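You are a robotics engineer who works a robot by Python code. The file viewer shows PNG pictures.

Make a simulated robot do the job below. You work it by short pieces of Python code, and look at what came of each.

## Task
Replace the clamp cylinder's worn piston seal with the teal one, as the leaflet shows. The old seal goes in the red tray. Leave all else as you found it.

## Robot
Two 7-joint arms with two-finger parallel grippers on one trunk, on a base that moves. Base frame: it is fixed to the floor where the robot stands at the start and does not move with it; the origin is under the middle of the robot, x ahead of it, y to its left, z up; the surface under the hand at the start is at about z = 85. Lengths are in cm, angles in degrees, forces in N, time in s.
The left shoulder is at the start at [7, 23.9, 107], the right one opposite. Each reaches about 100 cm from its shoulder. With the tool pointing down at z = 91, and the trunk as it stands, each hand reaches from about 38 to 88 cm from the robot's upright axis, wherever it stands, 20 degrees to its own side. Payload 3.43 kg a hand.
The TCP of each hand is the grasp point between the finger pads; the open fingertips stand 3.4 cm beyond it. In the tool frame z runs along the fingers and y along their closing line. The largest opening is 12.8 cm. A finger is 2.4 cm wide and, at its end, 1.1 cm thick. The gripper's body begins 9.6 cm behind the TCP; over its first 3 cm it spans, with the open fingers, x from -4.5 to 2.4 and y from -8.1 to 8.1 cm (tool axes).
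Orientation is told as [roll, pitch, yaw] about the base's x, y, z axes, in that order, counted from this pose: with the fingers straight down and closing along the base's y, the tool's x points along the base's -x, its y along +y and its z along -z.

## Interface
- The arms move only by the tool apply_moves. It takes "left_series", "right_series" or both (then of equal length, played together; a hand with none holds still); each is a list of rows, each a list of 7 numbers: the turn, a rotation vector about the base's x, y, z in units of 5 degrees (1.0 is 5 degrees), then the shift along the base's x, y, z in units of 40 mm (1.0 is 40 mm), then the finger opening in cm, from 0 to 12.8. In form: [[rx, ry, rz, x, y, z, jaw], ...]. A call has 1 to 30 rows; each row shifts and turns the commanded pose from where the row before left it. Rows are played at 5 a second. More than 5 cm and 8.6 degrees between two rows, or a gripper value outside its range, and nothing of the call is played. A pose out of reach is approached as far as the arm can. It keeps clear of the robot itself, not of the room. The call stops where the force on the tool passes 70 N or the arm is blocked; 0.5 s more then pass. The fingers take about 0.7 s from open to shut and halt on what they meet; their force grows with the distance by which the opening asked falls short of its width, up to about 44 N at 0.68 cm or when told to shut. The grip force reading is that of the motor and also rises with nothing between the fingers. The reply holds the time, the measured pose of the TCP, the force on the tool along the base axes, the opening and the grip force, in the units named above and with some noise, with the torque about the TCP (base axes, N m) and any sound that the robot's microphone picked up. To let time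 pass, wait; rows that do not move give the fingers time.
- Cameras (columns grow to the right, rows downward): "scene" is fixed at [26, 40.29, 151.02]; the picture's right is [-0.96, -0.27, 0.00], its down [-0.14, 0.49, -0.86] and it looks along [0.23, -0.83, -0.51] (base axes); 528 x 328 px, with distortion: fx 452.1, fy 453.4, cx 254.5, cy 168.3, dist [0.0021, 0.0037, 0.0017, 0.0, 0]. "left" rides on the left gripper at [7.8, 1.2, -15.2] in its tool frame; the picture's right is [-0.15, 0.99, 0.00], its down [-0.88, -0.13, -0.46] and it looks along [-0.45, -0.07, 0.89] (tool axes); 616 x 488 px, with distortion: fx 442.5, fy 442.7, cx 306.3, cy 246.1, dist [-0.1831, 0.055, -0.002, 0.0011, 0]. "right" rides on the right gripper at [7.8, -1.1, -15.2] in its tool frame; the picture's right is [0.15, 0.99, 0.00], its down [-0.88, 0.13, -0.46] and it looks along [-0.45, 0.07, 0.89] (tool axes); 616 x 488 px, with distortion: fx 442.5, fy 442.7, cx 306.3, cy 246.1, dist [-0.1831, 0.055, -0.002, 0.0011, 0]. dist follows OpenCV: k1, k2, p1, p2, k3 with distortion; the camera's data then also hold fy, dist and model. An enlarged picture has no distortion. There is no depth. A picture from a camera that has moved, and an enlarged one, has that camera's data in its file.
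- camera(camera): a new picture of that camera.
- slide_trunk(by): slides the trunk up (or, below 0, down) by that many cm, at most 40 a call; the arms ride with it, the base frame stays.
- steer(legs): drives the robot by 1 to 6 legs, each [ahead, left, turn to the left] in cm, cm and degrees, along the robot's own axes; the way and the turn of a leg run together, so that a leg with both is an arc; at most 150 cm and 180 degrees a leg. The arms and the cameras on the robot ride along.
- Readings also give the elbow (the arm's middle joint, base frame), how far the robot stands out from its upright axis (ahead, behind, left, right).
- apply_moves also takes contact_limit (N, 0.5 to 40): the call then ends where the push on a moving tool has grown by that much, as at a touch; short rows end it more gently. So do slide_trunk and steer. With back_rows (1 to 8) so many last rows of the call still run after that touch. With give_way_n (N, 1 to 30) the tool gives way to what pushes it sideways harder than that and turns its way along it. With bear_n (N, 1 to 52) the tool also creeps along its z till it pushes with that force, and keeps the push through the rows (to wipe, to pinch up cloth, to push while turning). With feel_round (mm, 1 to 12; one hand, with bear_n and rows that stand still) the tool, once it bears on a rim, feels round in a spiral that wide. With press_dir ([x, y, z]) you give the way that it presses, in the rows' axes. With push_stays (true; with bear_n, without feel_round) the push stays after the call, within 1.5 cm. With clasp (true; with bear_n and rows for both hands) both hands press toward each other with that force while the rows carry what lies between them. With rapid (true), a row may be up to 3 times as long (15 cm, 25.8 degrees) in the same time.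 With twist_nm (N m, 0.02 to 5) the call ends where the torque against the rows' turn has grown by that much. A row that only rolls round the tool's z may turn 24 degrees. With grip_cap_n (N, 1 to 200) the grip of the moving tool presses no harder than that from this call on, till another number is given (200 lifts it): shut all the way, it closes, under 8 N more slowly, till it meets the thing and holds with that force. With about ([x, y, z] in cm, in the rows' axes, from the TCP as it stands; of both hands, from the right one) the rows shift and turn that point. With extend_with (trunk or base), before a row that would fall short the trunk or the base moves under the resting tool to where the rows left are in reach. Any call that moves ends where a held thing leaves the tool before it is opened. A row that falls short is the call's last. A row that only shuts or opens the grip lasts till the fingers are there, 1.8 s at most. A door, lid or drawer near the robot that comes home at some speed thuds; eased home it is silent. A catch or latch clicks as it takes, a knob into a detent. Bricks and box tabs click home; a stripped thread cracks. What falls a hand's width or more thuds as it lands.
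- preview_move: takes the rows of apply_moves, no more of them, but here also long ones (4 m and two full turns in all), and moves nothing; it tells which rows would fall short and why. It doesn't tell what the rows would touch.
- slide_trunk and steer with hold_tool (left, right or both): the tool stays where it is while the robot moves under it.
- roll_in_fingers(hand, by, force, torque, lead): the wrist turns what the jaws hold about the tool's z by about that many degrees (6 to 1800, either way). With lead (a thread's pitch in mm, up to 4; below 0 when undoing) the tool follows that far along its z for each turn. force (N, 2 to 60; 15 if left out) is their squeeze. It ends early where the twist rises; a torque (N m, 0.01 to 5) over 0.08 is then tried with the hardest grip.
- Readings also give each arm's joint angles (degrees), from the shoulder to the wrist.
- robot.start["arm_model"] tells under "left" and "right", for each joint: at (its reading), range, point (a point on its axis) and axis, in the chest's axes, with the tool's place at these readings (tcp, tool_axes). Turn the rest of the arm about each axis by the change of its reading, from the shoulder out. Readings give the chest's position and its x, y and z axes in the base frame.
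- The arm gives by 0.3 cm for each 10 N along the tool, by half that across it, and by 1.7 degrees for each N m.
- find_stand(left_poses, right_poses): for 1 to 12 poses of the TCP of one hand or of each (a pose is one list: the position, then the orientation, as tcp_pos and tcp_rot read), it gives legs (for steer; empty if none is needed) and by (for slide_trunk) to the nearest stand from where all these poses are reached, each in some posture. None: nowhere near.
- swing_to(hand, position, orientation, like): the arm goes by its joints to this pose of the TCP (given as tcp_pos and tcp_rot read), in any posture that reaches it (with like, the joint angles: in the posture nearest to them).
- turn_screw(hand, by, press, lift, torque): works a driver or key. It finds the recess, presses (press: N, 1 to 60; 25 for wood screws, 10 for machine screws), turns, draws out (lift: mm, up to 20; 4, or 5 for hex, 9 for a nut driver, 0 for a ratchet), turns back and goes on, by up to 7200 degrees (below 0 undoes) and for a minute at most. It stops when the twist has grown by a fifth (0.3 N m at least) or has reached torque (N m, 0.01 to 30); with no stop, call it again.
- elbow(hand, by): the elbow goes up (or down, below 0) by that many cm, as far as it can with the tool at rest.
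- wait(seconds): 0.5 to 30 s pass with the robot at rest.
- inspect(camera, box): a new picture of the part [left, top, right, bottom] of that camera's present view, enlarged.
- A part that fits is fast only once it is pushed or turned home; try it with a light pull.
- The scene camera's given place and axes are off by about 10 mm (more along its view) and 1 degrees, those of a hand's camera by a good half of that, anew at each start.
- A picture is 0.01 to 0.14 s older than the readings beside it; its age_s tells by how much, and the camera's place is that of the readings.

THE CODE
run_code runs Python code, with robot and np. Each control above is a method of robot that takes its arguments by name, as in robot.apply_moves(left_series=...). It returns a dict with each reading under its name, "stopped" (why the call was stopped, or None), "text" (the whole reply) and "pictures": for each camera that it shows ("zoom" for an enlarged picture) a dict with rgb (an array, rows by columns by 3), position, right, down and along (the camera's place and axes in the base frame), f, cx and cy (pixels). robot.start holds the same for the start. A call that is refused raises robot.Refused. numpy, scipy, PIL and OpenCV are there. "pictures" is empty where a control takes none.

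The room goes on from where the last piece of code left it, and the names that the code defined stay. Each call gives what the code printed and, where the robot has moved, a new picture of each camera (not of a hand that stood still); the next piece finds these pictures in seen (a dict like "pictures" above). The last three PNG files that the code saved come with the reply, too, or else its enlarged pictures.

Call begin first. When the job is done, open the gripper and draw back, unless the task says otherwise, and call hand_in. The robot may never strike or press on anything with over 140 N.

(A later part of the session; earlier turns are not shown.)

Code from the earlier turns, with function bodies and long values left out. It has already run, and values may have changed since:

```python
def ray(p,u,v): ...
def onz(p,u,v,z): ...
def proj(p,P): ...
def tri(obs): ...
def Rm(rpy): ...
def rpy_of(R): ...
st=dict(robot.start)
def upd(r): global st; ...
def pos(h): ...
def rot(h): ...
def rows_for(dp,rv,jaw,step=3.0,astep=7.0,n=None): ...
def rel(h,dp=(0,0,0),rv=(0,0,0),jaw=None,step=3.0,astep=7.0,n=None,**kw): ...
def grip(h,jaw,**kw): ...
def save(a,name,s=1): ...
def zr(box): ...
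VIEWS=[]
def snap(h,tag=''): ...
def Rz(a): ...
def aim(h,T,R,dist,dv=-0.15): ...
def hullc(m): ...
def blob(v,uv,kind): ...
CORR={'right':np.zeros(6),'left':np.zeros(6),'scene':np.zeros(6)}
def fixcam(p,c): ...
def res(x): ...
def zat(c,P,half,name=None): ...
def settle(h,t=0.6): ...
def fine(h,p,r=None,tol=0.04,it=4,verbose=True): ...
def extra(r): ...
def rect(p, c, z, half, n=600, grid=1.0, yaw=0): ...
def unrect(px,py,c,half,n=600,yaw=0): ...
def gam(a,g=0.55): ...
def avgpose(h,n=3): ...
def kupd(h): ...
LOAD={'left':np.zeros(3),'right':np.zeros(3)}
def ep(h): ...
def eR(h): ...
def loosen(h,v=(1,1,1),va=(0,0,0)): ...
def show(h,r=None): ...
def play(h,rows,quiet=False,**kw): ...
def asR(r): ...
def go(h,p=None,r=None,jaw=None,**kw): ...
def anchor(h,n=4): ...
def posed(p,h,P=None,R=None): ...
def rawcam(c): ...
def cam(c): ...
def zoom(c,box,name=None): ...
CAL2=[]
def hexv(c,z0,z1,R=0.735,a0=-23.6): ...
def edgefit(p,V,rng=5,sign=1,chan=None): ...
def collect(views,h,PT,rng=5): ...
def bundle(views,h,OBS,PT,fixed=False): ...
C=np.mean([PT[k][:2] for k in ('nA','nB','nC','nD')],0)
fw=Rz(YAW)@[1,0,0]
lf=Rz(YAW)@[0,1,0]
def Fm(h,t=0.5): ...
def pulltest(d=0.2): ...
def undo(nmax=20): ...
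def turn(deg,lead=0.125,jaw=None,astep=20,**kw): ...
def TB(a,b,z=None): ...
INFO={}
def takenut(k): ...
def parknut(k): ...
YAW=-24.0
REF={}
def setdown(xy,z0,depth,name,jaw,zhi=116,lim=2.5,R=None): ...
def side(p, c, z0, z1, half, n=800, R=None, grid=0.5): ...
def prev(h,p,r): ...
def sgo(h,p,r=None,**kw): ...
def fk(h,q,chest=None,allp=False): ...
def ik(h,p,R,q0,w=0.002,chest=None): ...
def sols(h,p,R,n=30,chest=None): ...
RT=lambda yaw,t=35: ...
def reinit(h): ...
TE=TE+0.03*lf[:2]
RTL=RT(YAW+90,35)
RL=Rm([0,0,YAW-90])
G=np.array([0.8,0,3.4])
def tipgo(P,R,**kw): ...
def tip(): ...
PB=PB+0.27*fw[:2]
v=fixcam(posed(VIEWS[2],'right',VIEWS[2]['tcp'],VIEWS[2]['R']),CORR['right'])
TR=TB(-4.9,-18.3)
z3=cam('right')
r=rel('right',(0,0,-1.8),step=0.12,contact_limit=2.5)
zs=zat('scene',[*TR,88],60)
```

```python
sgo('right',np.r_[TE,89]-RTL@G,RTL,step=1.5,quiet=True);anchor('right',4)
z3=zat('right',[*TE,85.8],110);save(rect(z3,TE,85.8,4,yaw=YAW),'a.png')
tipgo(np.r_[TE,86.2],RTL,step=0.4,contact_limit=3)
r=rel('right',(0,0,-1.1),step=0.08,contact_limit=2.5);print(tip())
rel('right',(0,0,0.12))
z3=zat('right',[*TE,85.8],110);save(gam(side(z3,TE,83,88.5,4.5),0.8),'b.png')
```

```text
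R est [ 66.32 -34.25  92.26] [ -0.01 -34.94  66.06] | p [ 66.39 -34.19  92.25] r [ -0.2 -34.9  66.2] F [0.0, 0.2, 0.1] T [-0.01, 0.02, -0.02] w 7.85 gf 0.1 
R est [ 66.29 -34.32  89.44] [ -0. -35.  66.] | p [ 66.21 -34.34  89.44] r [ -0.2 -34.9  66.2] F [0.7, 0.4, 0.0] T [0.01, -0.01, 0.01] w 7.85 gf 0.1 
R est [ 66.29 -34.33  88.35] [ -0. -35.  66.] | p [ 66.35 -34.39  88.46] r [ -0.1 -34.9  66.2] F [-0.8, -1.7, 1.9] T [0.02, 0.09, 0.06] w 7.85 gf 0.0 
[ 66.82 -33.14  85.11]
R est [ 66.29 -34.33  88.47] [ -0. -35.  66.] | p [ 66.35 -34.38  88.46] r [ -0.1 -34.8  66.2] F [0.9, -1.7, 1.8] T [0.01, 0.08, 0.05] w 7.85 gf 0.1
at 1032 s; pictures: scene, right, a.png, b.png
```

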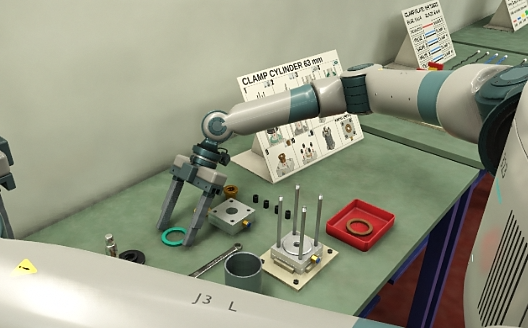

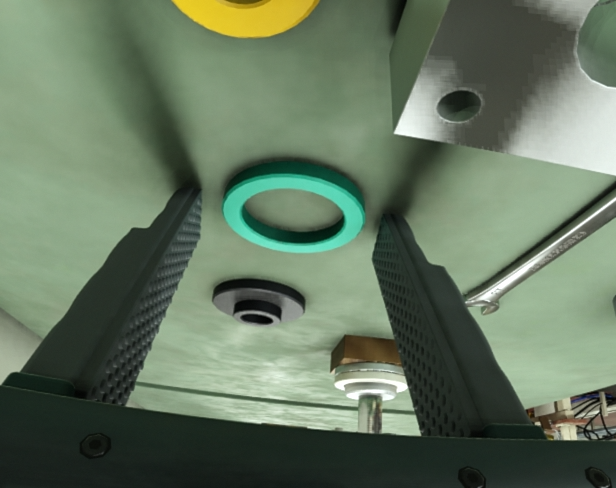

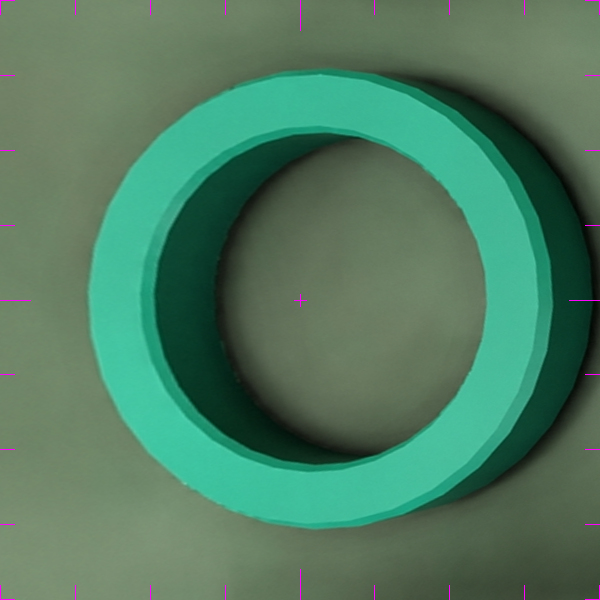

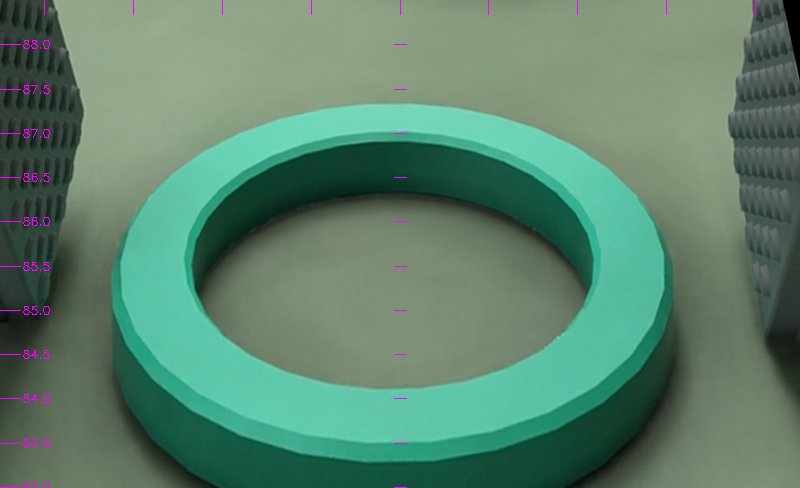

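```python
rel('right',np.array([0,0,0.15])-0.08*fw);settle('right')
grip('right',0,grip_cap_n=8);grip('right',0,grip_cap_n=22)
rel('right',(0,0,2),step=0.4);
zt=zoom('right',[190,120,400,286]);save(gam(zt['rgb'][::-1,::-1],0.8),'a.png',1.5)
sgo('right',np.r_[TE,106]-RTL@G,RTL,step=2,quiet=True)
sgo('right',np.r_[PB,105.2]-RTL@G,RTL,step=2,quiet=True);anchor('right',4)
zt2=zoom('right',[190,100,400,266]);save(gam(zt2['rgb'][::-1,::-1],0.8),'b.png',1.5)
```

```text
R est [ 66.22 -34.29  88.62] [ -0. -35.  66.] | p [ 66.26 -34.22  88.55] r [ -0.2 -34.8  66.2] F [-0.5, 0.5, 0.5] T [-0.01, 0.02, 0.01] w 7.85 gf 0.1 
R est [ 66.22 -34.29  88.62] [ -0. -35.  66.] | p [ 66.23 -34.22  88.58] r [ -0.1 -34.9  66.2] F [0.3, -0.2, -0.7] T [-0.01, 0.01, 0.0] w 7.85 gf 0.1 
R est [ 66.23 -34.28  88.61] [  0.02 -35.    65.99] | p [ 66.23 -34.22  88.59] r [  0.2 -35.   65.9] F [0.1, -0.1, 0.1] T [0.0, -0.01, -0.02] w 6.17 gf 8.9 
R est [ 66.22 -34.28  88.61] [  0.02 -35.    65.99] | p [ 66.22 -34.26  88.57] r [  0.3 -35.   65.8] F [0.4, -1.1, -0.3] T [0.03, 0.0, -0.01] w 6.13 gf 19.9 
R est [ 66.23 -34.29  90.6 ] [  0.02 -35.    65.99] | p [ 66.31 -34.37  90.41] r [  0.3 -35.   65.9] F [-0.5, 0.4, 0.2] T [-0.01, 0.02, 0.01] w 6.13 gf 20.3 
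R est [ 66.57 -11.78 108.41] [ -0.04 -35.01  65.98] | p [ 66.52 -11.75 108.41] r [  0.  -35.1  65.9] F [0.2, 0.7, -0.5] T [0.0, -0.03, 0.01] w 6.13 gf 20.3
at 1045 s; pictures: scene, right, a.png, b.png
```

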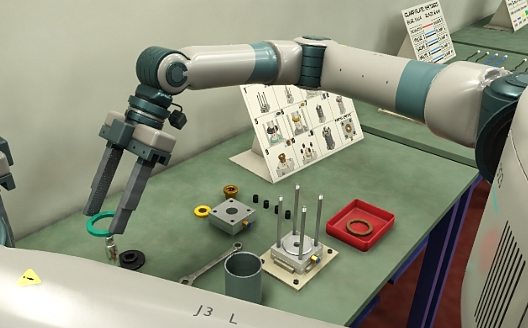

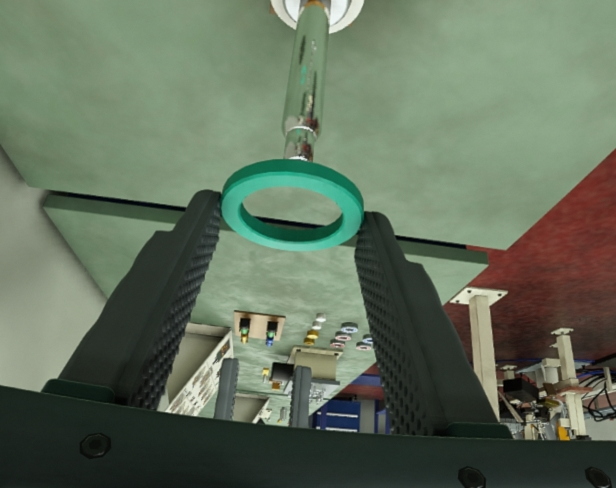

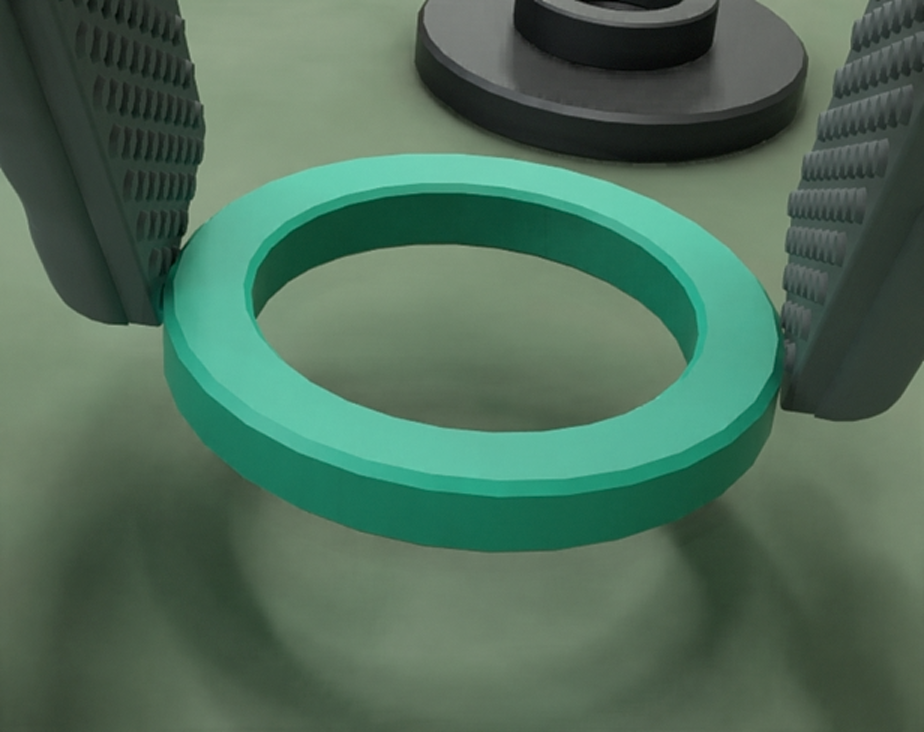

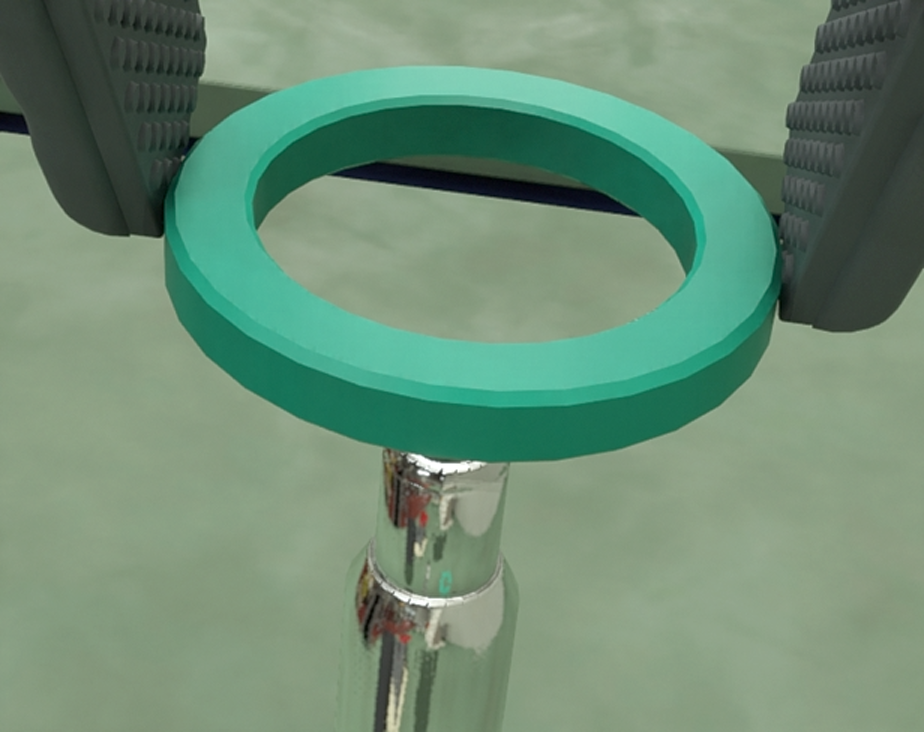

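```python
r=go('right',INFO['seal_above'][0],INFO['seal_above'][1],step=0.6,contact_limit=3)
z3=zat('right',[*PB,89.5],110)
save(np.hstack([gam(REF['seal_above']['rgb'][::-1,::-1],0.7),gam(z3['rgb'][::-1,::-1],0.7)]),'a.png')
zl=zat('left',[*PB,89.5],60);save(gam(zl['rgb'],0.9),'b.png',1.3)
```

```text
R est [ 66.58 -11.8   93.72] [  0.02 -35.    65.99] | p [ 66.64 -11.82  93.53] r [  0.1 -35.1  66. ] F [0.3, 0.4, 0.4] T [0.01, 0.01, -0.01] w 6.13 gf 20.1
at 1052 s; pictures: scene, right, a.png, b.png
```

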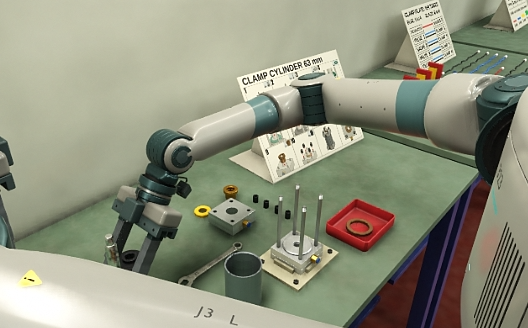

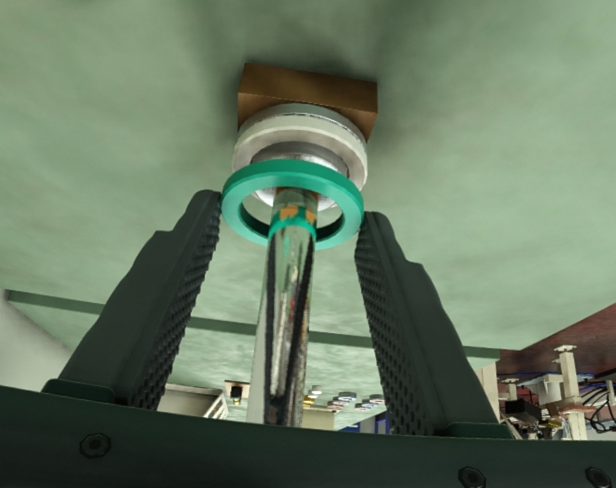

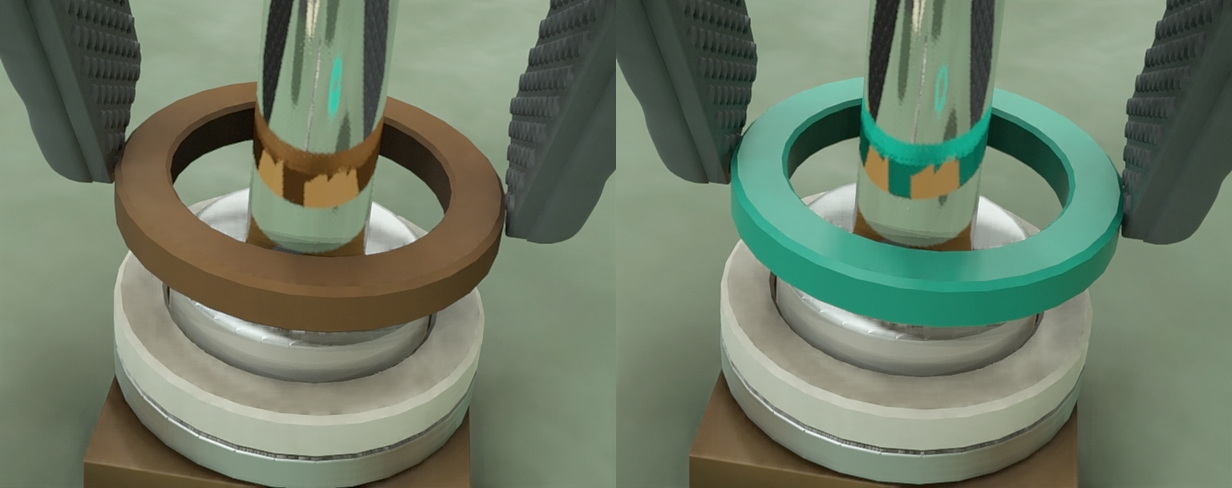

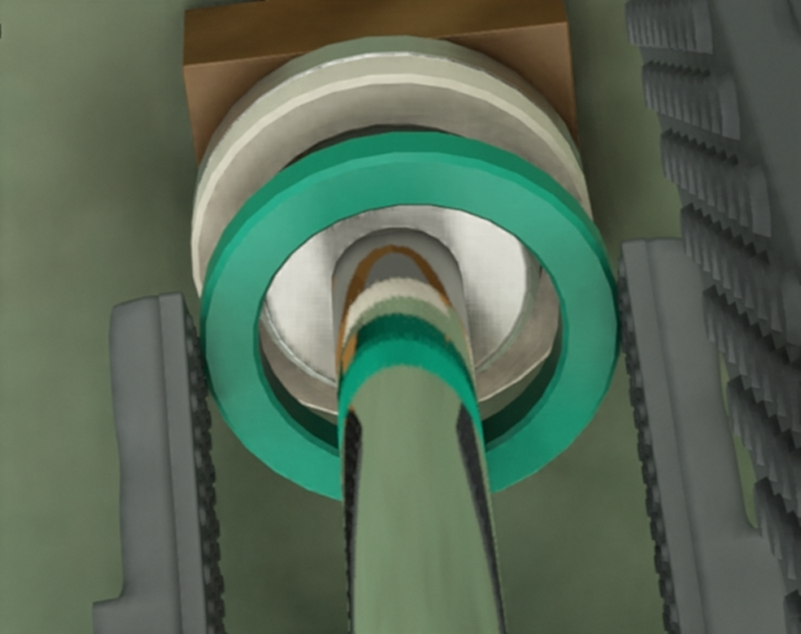

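```python
rel('right',-0.14*fw)
r=rel('right',(0,0,-1.9),step=0.08,contact_limit=3);print(tip());settle('right')
z3=zat('right',[*PB,89],110);save(gam(z3['rgb'][::-1,::-1],0.7),'a.png',1.5)
zl=zat('left',[*PB,89.5],60);save(gam(zl['rgb'],0.9),'b.png',1.3)
```

```text
R est [ 66.45 -11.73  93.71] [  0.02 -35.    65.99] | p [ 66.41 -11.66  93.56] r [  0.  -35.1  66. ] F [-0.5, -0.1, -0.1] T [0.01, -0.02, 0.03] w 6.13 gf 19.6 
R est [ 66.45 -11.72  91.97] [  0.02 -35.    65.99] | p [ 66.41 -11.54  91.97] r [  0.1 -35.2  65.9] F [-0.2, 0.9, 1.0] T [0.05, 0.02, 0.02] w 6.13 gf 20.5 STOP:stopped in row 23 (right hand): the force on the tool changed by as much as was asked; the commanded pose now 
[ 66.97 -10.54  88.73]
R est [ 66.45 -11.72  91.97] [  0.02 -35.    65.99] | p [ 66.41 -11.55  91.97] r [  0.  -35.2  65.9] F [0.5, 1.1, 0.7] T [0.04, 0.0, -0.04] w 6.13 gf 20.4
at 1058 s; pictures: scene, right, a.png, b.png
```

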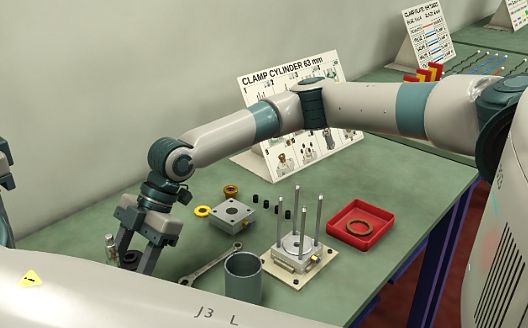

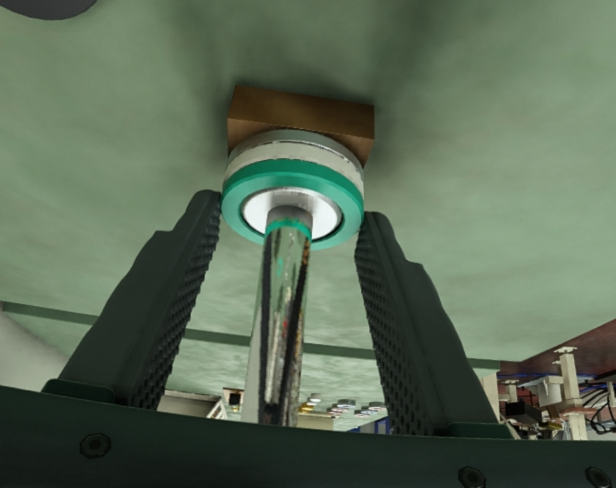

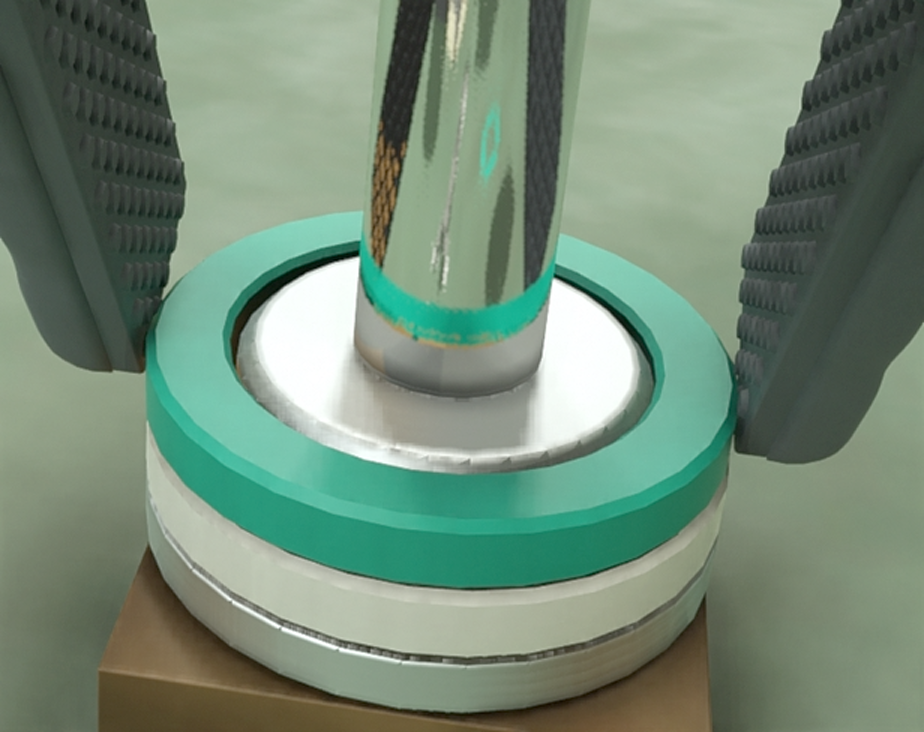

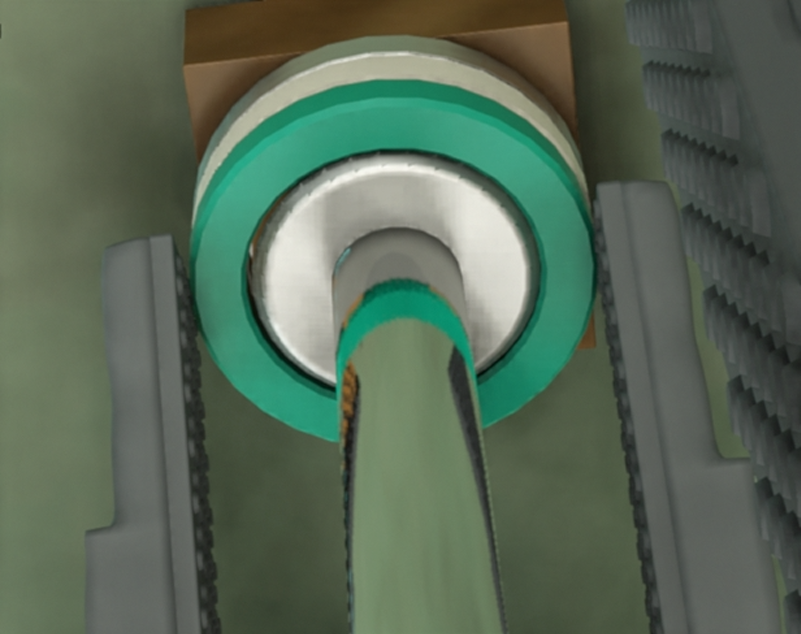

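```python
grip('right',7.6)
rel('right',(0,0,2.5),step=0.6,contact_limit=3)
z3=zat('right',[*PB,89],110);save(gam(z3['rgb'][::-1,::-1],0.7),'a.png',1.5)
rel('right',-lf*8+[0,0,4],quiet=True)
sgo('right',np.r_[PB,112]-lf*10,RTL,quiet=True)
sgo('left',[60,28,116],RL);print(st['left_elbow'],st['left_joint angles'])
sgo('right',np.r_[C,112]+fw*4,[0,0,YAW],quiet=True,jaw=12.8)
sgo('right',np.r_[C,108]+fw*3,[0,0,YAW],quiet=True);anchor('right',6)
z=zat('right',[*C,96],140)
save(np.hstack([rect(z,C,88.95,4.5,yaw=YAW),rect(z,C,101.65,4.5,yaw=YAW)]),'b.png')
print(st['right_joint angles'])
```

```text
R est [ 66.45 -11.71  91.97] [  0.   -34.99  65.99] | p [ 66.4  -11.58  91.97] r [ -0.1 -34.9  66. ] F [0.0, 0.2, -0.9] T [-0.02, 0.02, -0.01] w 7.64 gf 0.0 
R est [ 66.43 -11.7   94.5 ] [  0.   -34.99  65.99] | p [ 66.26 -11.56  94.57] r [ -0.1 -35.   66. ] F [-0.4, 0.2, -0.2] T [-0.01, -0.02, -0.04] w 7.64 gf 0.0 
L est [ 60.01  27.98 115.99] [   0.    0. -114.] | p [ 60.06  27.82 115.88] r [   0.    -0.2 -113.9] F [-0.5, -0.2, -0.5] T [0.02, -0.01, -0.04] w 4.03 gf 0.1 
[38.16, 53.25, 132.4] [99.6, 47.1, -83.9, 100.8, -80.9, 101.4, 121.1]
R est [ 41.53 -35.3  108.07] [  0.02   0.07 -23.99] | p [ 41.57 -35.21 108.13] r [ -0.3  -0.2 -23.9] F [-1.3, -1.7, 0.4] T [0.03, 0.0, -0.01] w 12.76 gf 0.0 
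[92.9, 71.9, -83.3, 135.3, 97.1, -96.1, 87.6]
at 1074 s; pictures: scene, right, left, a.png, b.png
```

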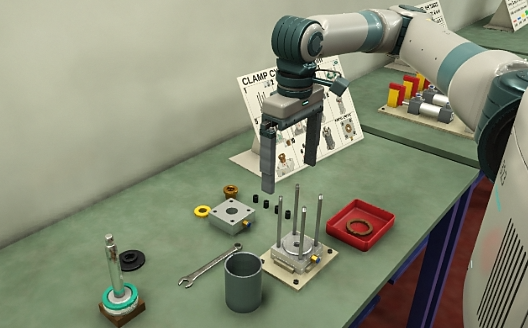

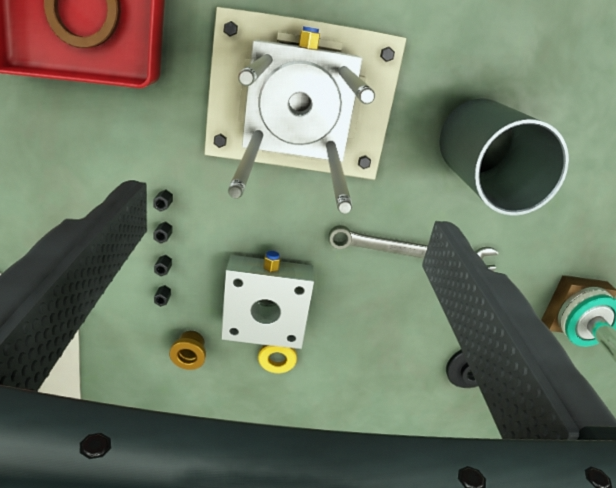

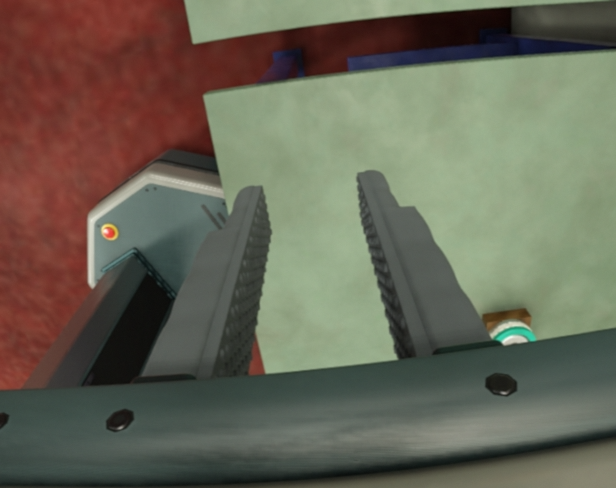

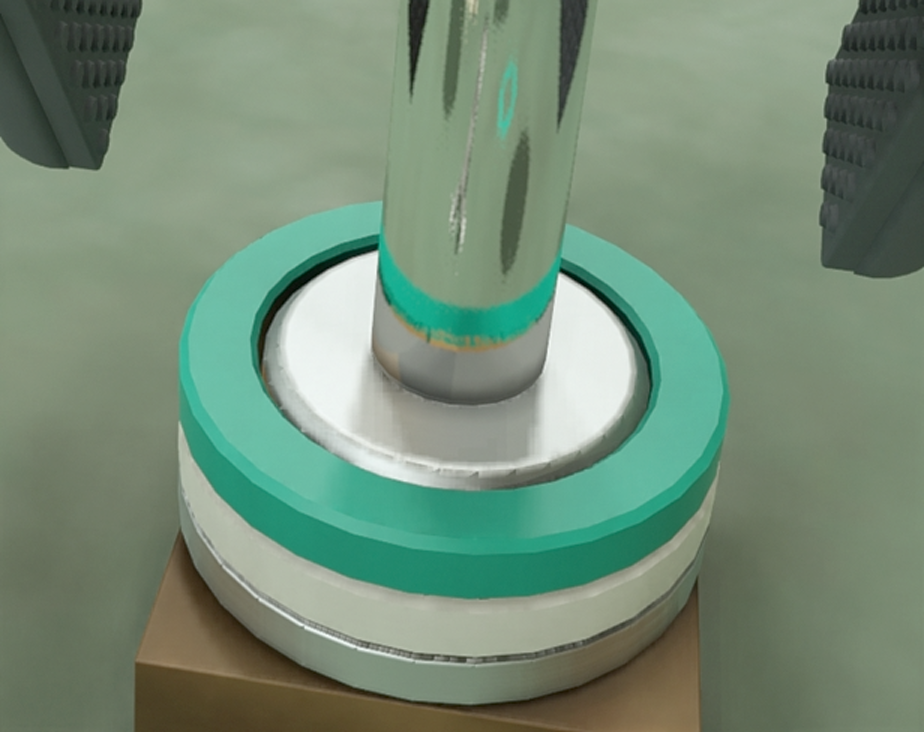

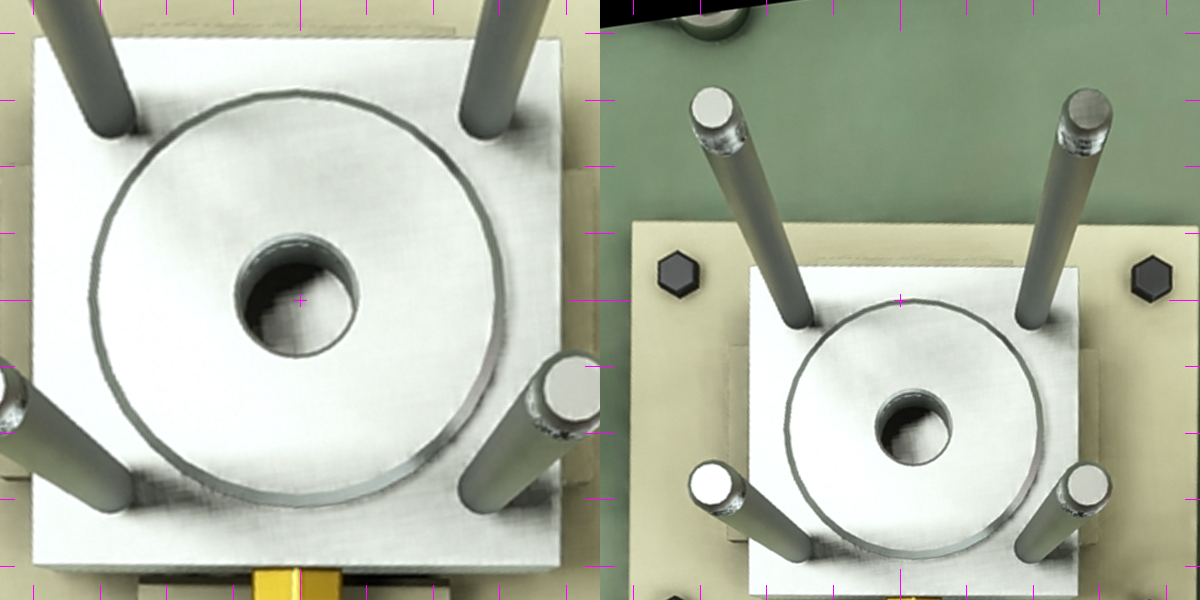

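```python
C=C+0.06*fw[:2]+0.03*lf[:2]
sgo('right',np.r_[C,112]+fw*3,quiet=True)
sgo('right',[*PB,112],[0,0,YAW],jaw=3.4,quiet=True);sgo('right',[*PB,107],quiet=True);anchor('right',4)
z=zat('right',[*PB,97],130)
save(np.hstack([rect(z,PB,89.3,4.5,yaw=YAW),rect(z,PB,102.8,2.25,yaw=YAW)]),'b.png')
```

```text
R est [ 67.09 -10.62 107.04] [ -0.06   0.06 -24.08] | p [ 67.08 -10.69 106.92] r [ -0.1   0.  -24.2] F [0.7, 0.4, -0.1] T [-0.01, -0.01, -0.02] w 3.38 gf 0.0
at 1083 s; pictures: scene, right, b.png
```

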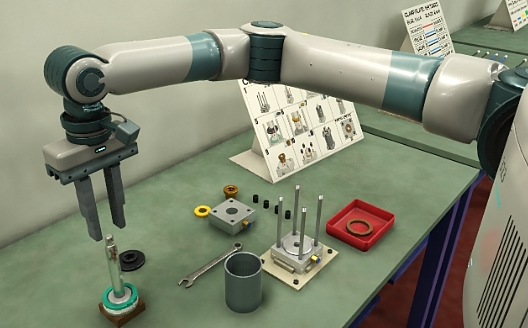

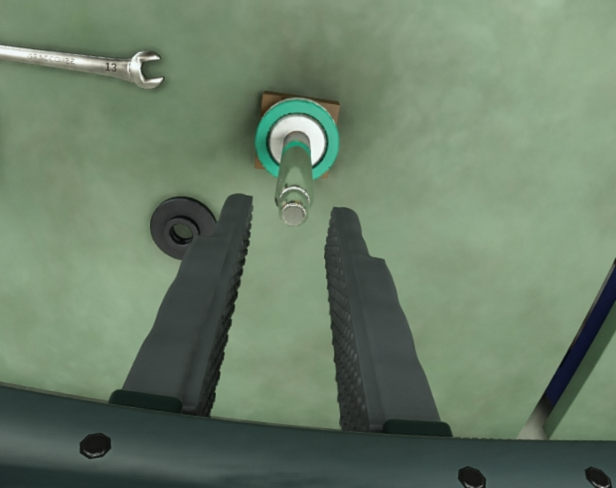

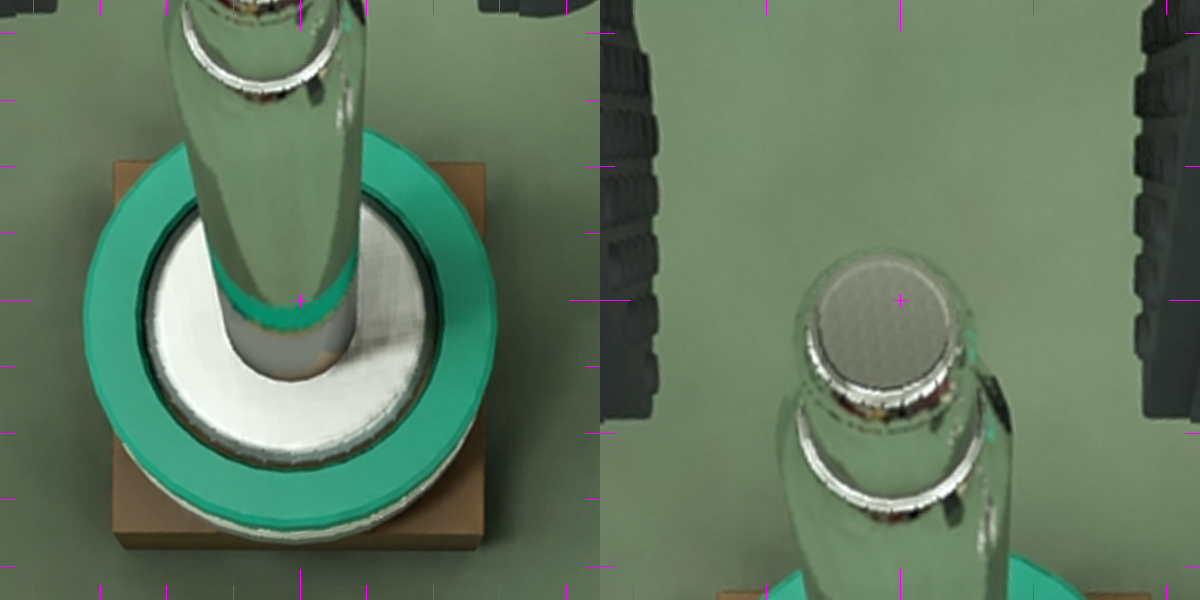

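```python
PB=PB+(-0.19*fw+0.13*lf)[:2]
r=go('right',[*PB,100.95],[0,0,YAW],step=0.5,contact_limit=4);assert not r['stopped']
grip('right',0,grip_cap_n=8);grip('right',0,grip_cap_n=200)
LOAD['right']=np.array([0,0,-4.3])
for i in range(3): rel('right',(0,0,0.7),step=0.25)
z=zat('right',[*PB,90],110,'a.png')
zs=zat('scene',[*PB,89],44);save(zs,'c.png',2)
```

```text
R est [ 66.98 -10.45 100.95] [ -0.02  -0.01 -23.98] | p [ 66.88 -10.64 100.98] r [ -0.2  -0.1 -23.8] F [0.1, -0.5, 0.7] T [0.0, 0.01, -0.04] w 3.38 gf 0.1 
R est [ 66.97 -10.47 100.95] [ -0.01  -0.01 -23.97] | p [ 66.84 -10.67 100.98] r [  0.2  -0.1 -23.7] F [1.1, 1.4, -0.4] T [0.12, -0.02, 0.01] w 1.97 gf 8.7 
R est [ 66.97 -10.47 100.95] [ -0.01  -0.01 -23.97] | p [ 66.86 -10.65 100.97] r [  0.1  -0.1 -23.7] F [-0.6, 0.2, 0.3] T [-0.02, -0.01, 0.0] w 1.93 gf 43.8 
R est [ 66.97 -10.46 101.64] [ -0.01  -0.01 -23.97] | p [ 66.91 -10.39 101.45] r [  0.1  -0.1 -23.7] F [-0.1, 0.4, -3.3] T [0.01, 0.0, -0.01] w 1.93 gf 44.7 
R est [ 66.97 -10.47 102.33] [ -0.01  -0.01 -23.97] | p [ 67.02 -10.58 102.16] r [  0.2  -0.1 -23.7] F [-1.3, 0.0, -4.3] T [0.0, 0.0, -0.01] w 1.93 gf 44.0 
R est [ 66.97 -10.47 103.02] [ -0.01  -0.01 -23.97] | p [ 66.93 -10.56 102.82] r [  0.2  -0.1 -23.7] F [-0.3, 0.7, -4.8] T [0.0, 0.01, 0.0] w 1.93 gf 44.2
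at 1092 s; pictures: scene, right, a.png, c.png
```

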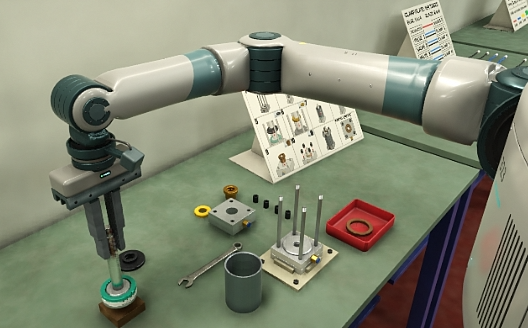

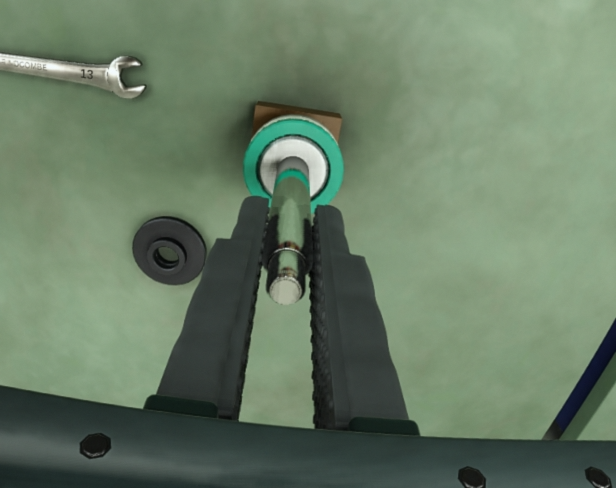

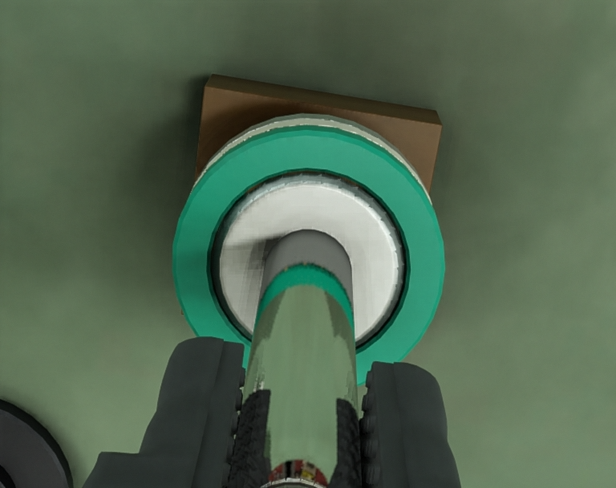

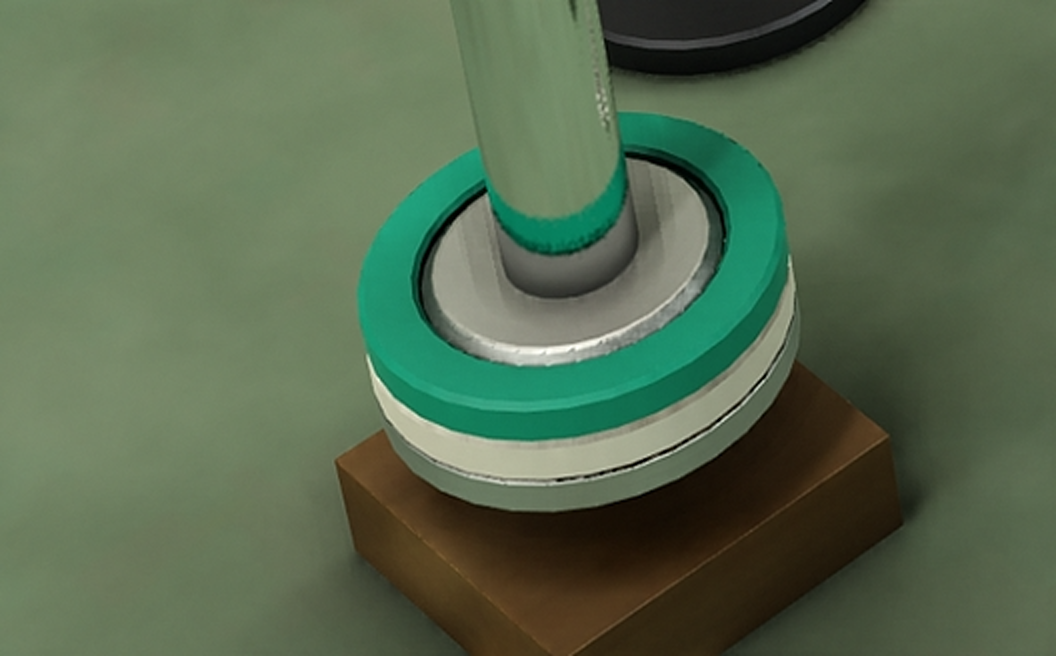

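```python
sgo('right',[*PB,119.5],step=2,quiet=True)
sgo('right',[*C,119.5],[0,0,YAW],step=2,quiet=True);anchor('right',4)
go('right',[*C,117.3],[0,0,YAW],step=0.5,contact_limit=3)
z=zat('right',[*C,101],110)
zt=ep('right')[2]-0.13-(100.95-89.33)
save(np.hstack([rect(z,C,zt,4.5,yaw=YAW),rect(z,C,101.65,4.5,yaw=YAW)]),'b.png')
zs=zat('scene',[*C,102],50);save(zs,'c.png',2)
```

```text
R est [ 38.9  -34.19 119.42] [ -0.04   0.07 -23.88] | p [ 38.99 -34.2  119.31] r [  0.    0.  -23.7] F [-0.6, 0.1, -3.2] T [0.02, 0.0, 0.01] w 1.91 gf 44.2 
R est [ 38.88 -34.15 117.3 ] [  0.   0. -24.] | p [ 38.74 -34.36 117.31] r [  0.    0.  -23.7] F [0.1, 0.7, -4.0] T [-0.01, -0.01, 0.0] w 1.91 gf 43.7
at 1104 s; pictures: scene, right, b.png, c.png
```

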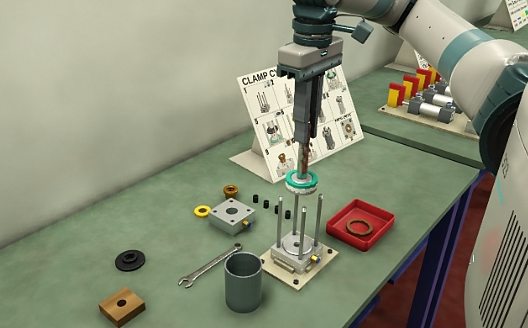

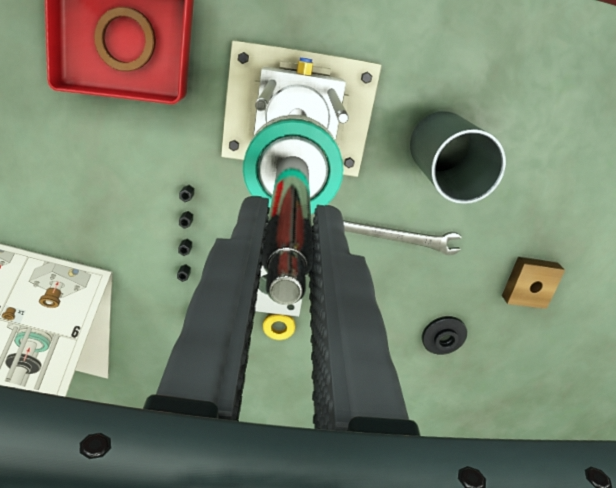

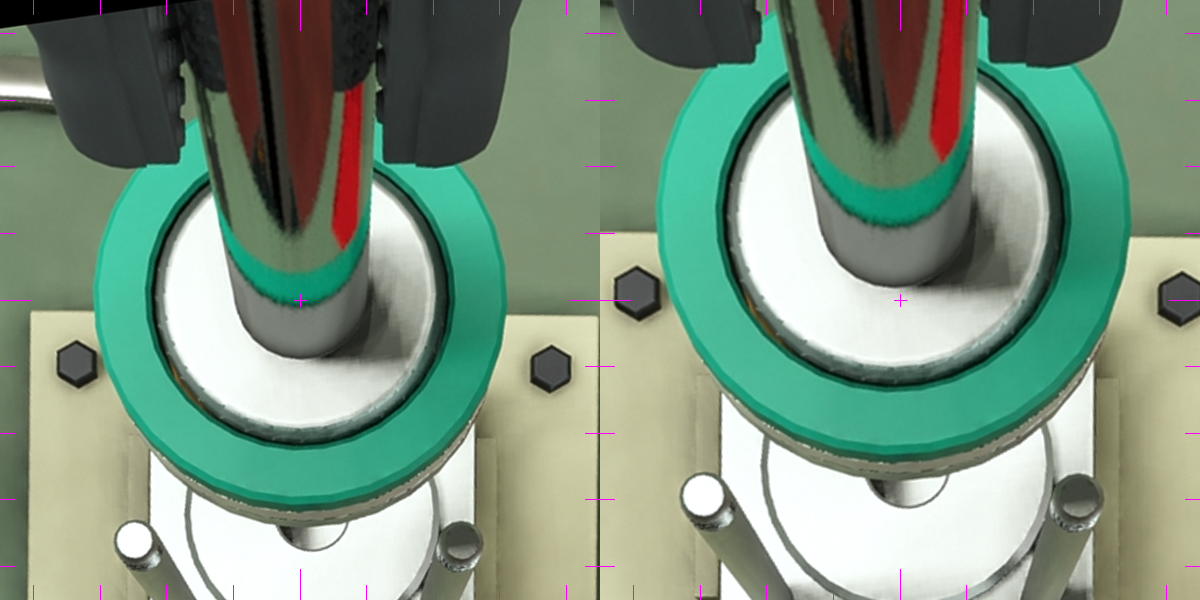

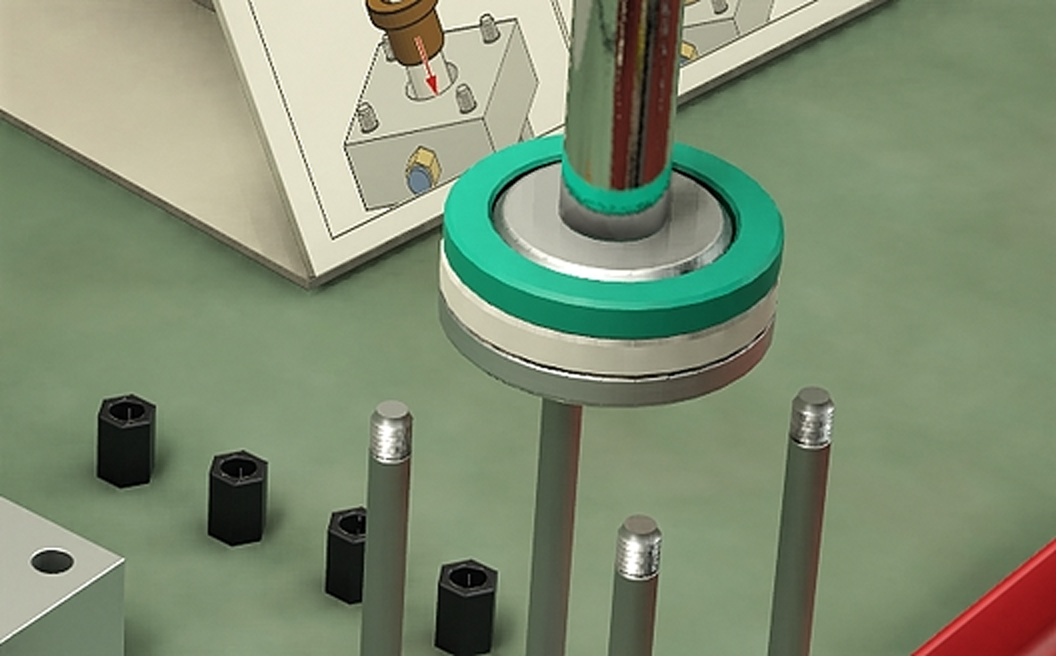

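```python
rel('right',0.15*lf-0.15*fw)
r=rel('right',(0,0,105.6-ep('right')[2]),step=0.5,contact_limit=3)
z=zat('right',[*C,96],130)
zt=ep('right')[2]-0.13-(100.95-89.33)
save(np.hstack([rect(z,C,zt,4.5,yaw=YAW),rect(z,C,88.55,4.5,yaw=YAW)]),'a.png')
save(rect(z,C,101.65,4.5,yaw=YAW),'b.png')
```

```text
R est [ 38.81 -33.96 117.3 ] [  0.   0. -24.] | p [ 38.85 -33.99 117.32] r [  0.    0.  -23.7] F [0.3, 0.6, -4.3] T [0.0, -0.02, -0.04] w 1.91 gf 43.6 
R est [ 38.81 -33.96 105.61] [  0.   0. -24.] | p [ 38.84 -34.05 105.72] r [  0.    0.  -23.7] F [0.3, -0.4, -4.6] T [-0.01, 0.01, 0.0] w 1.91 gf 43.9
at 1110 s; pictures: scene, right, a.png, b.png
```

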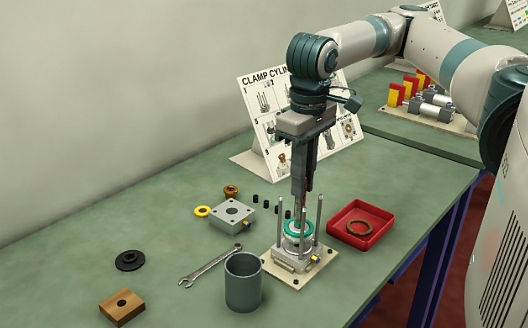

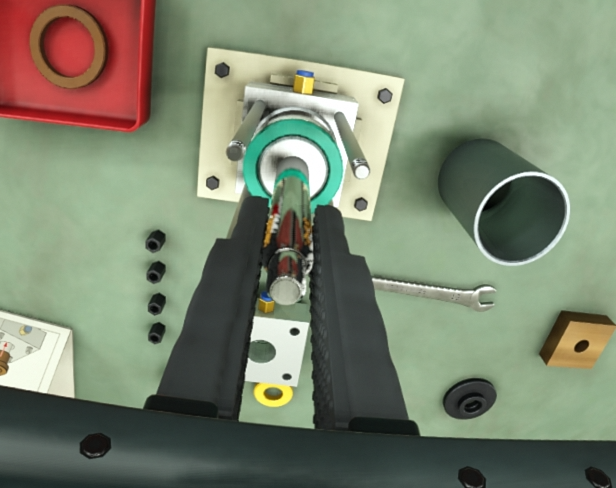

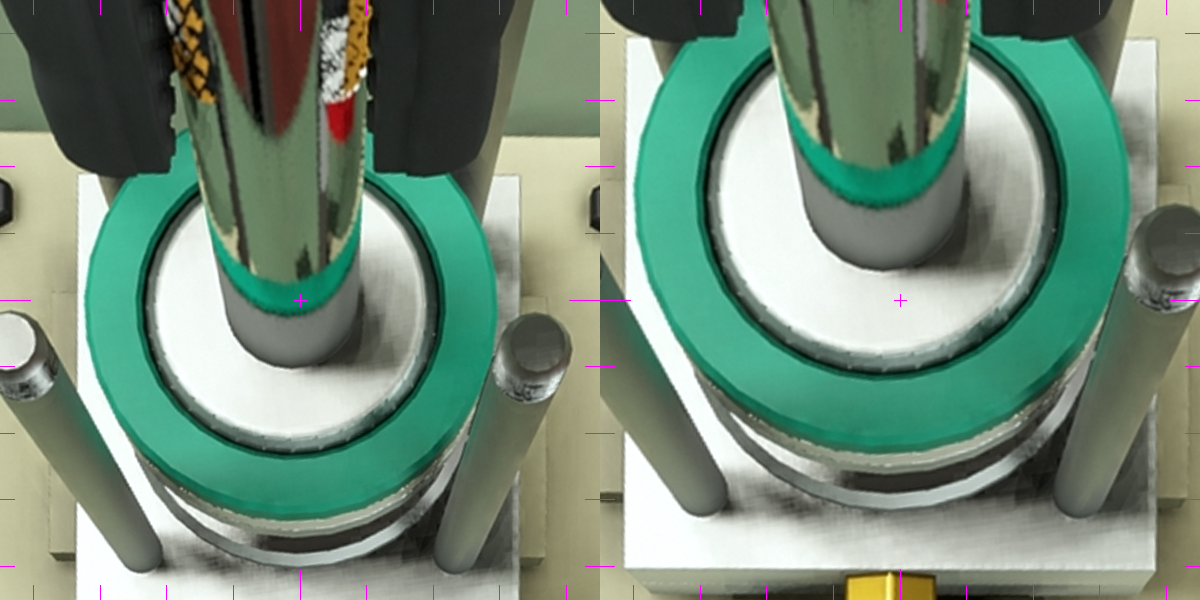

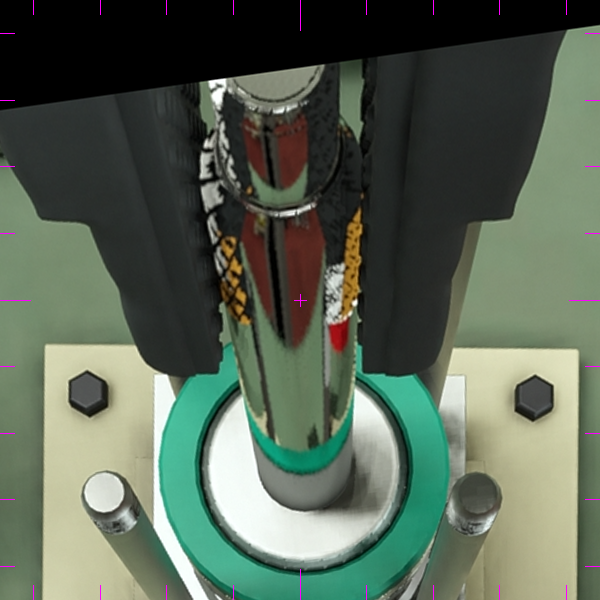

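```python
r=rel('right',(0,0,-2.9),step=0.12,contact_limit=4.5);settle('right')
assert ep('right')[2]<103.6
rel('right',(0,0,-0.08));LOAD['right']=np.zeros(3)
C2=ep('right')[:2].copy();print(C2,C)
grip('right',3.4)
rel('right',(0,0,9),step=1,quiet=True)
zs=zat('scene',[*C,92],50);save(zs,'c.png',2)
PD=np.array([72.4,-22.96])
sgo('right',np.r_[PD,112]+fw*2,jaw=4.6,quiet=True);sgo('right',np.r_[PD,95]+fw*2,quiet=True);anchor('right',4)
z=zat('right',[*PD,86.5],100)
save(np.hstack([gam(rect(z,PD,85.75,4,yaw=YAW)),gam(rect(z,PD,86.6,2,yaw=YAW,grid=0.5))]),'a.png')
```

```text
R est [ 38.79 -33.97 103.24] [  0.   0. -24.] | p [ 38.58 -34.1  103.24] r [ -0.1   0.  -23.7] F [0.2, -0.3, -2.0] T [0.0, -0.01, 0.0] w 1.91 gf 43.7 STOP:stopped in row 24 (right hand): the force on the tool changed by as much as was asked; the commanded pose now 
R est [ 38.79 -33.97 103.24] [  0.   0. -24.] | p [ 38.57 -34.09 103.24] r [  0.    0.  -23.7] F [-0.3, -1.0, -3.6] T [-0.01, 0.03, -0.01] w 1.91 gf 43.3 
R est [ 38.79 -33.97 103.16] [  0.   0. -24.] | p [ 38.57 -34.09 103.24] r [  0.    0.  -23.7] F [1.2, -1.6, -0.6] T [-0.02, 0.06, -0.01] w 1.91 gf 44.4 
[ 38.79 -33.97] [ 38.89 -34.14]
R est [ 38.79 -33.97 103.2 ] [  0.   0. -24.] | p [ 38.72 -33.99 103.28] r [  0.    0.1 -23.7] F [-0.4, 0.2, -0.2] T [-0.02, -0.02, 0.0] w 3.43 gf 0.0 
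R est [ 74.29 -23.78  94.99] [ -0.03  -0.03 -23.93] | p [ 74.38 -23.86  95.1 ] r [  0.   -0.2 -23.8] F [-0.2, 0.1, -0.4] T [-0.02, -0.02, 0.01] w 4.62 gf 0.1
at 1128 s; pictures: scene, right, c.png, a.png
```

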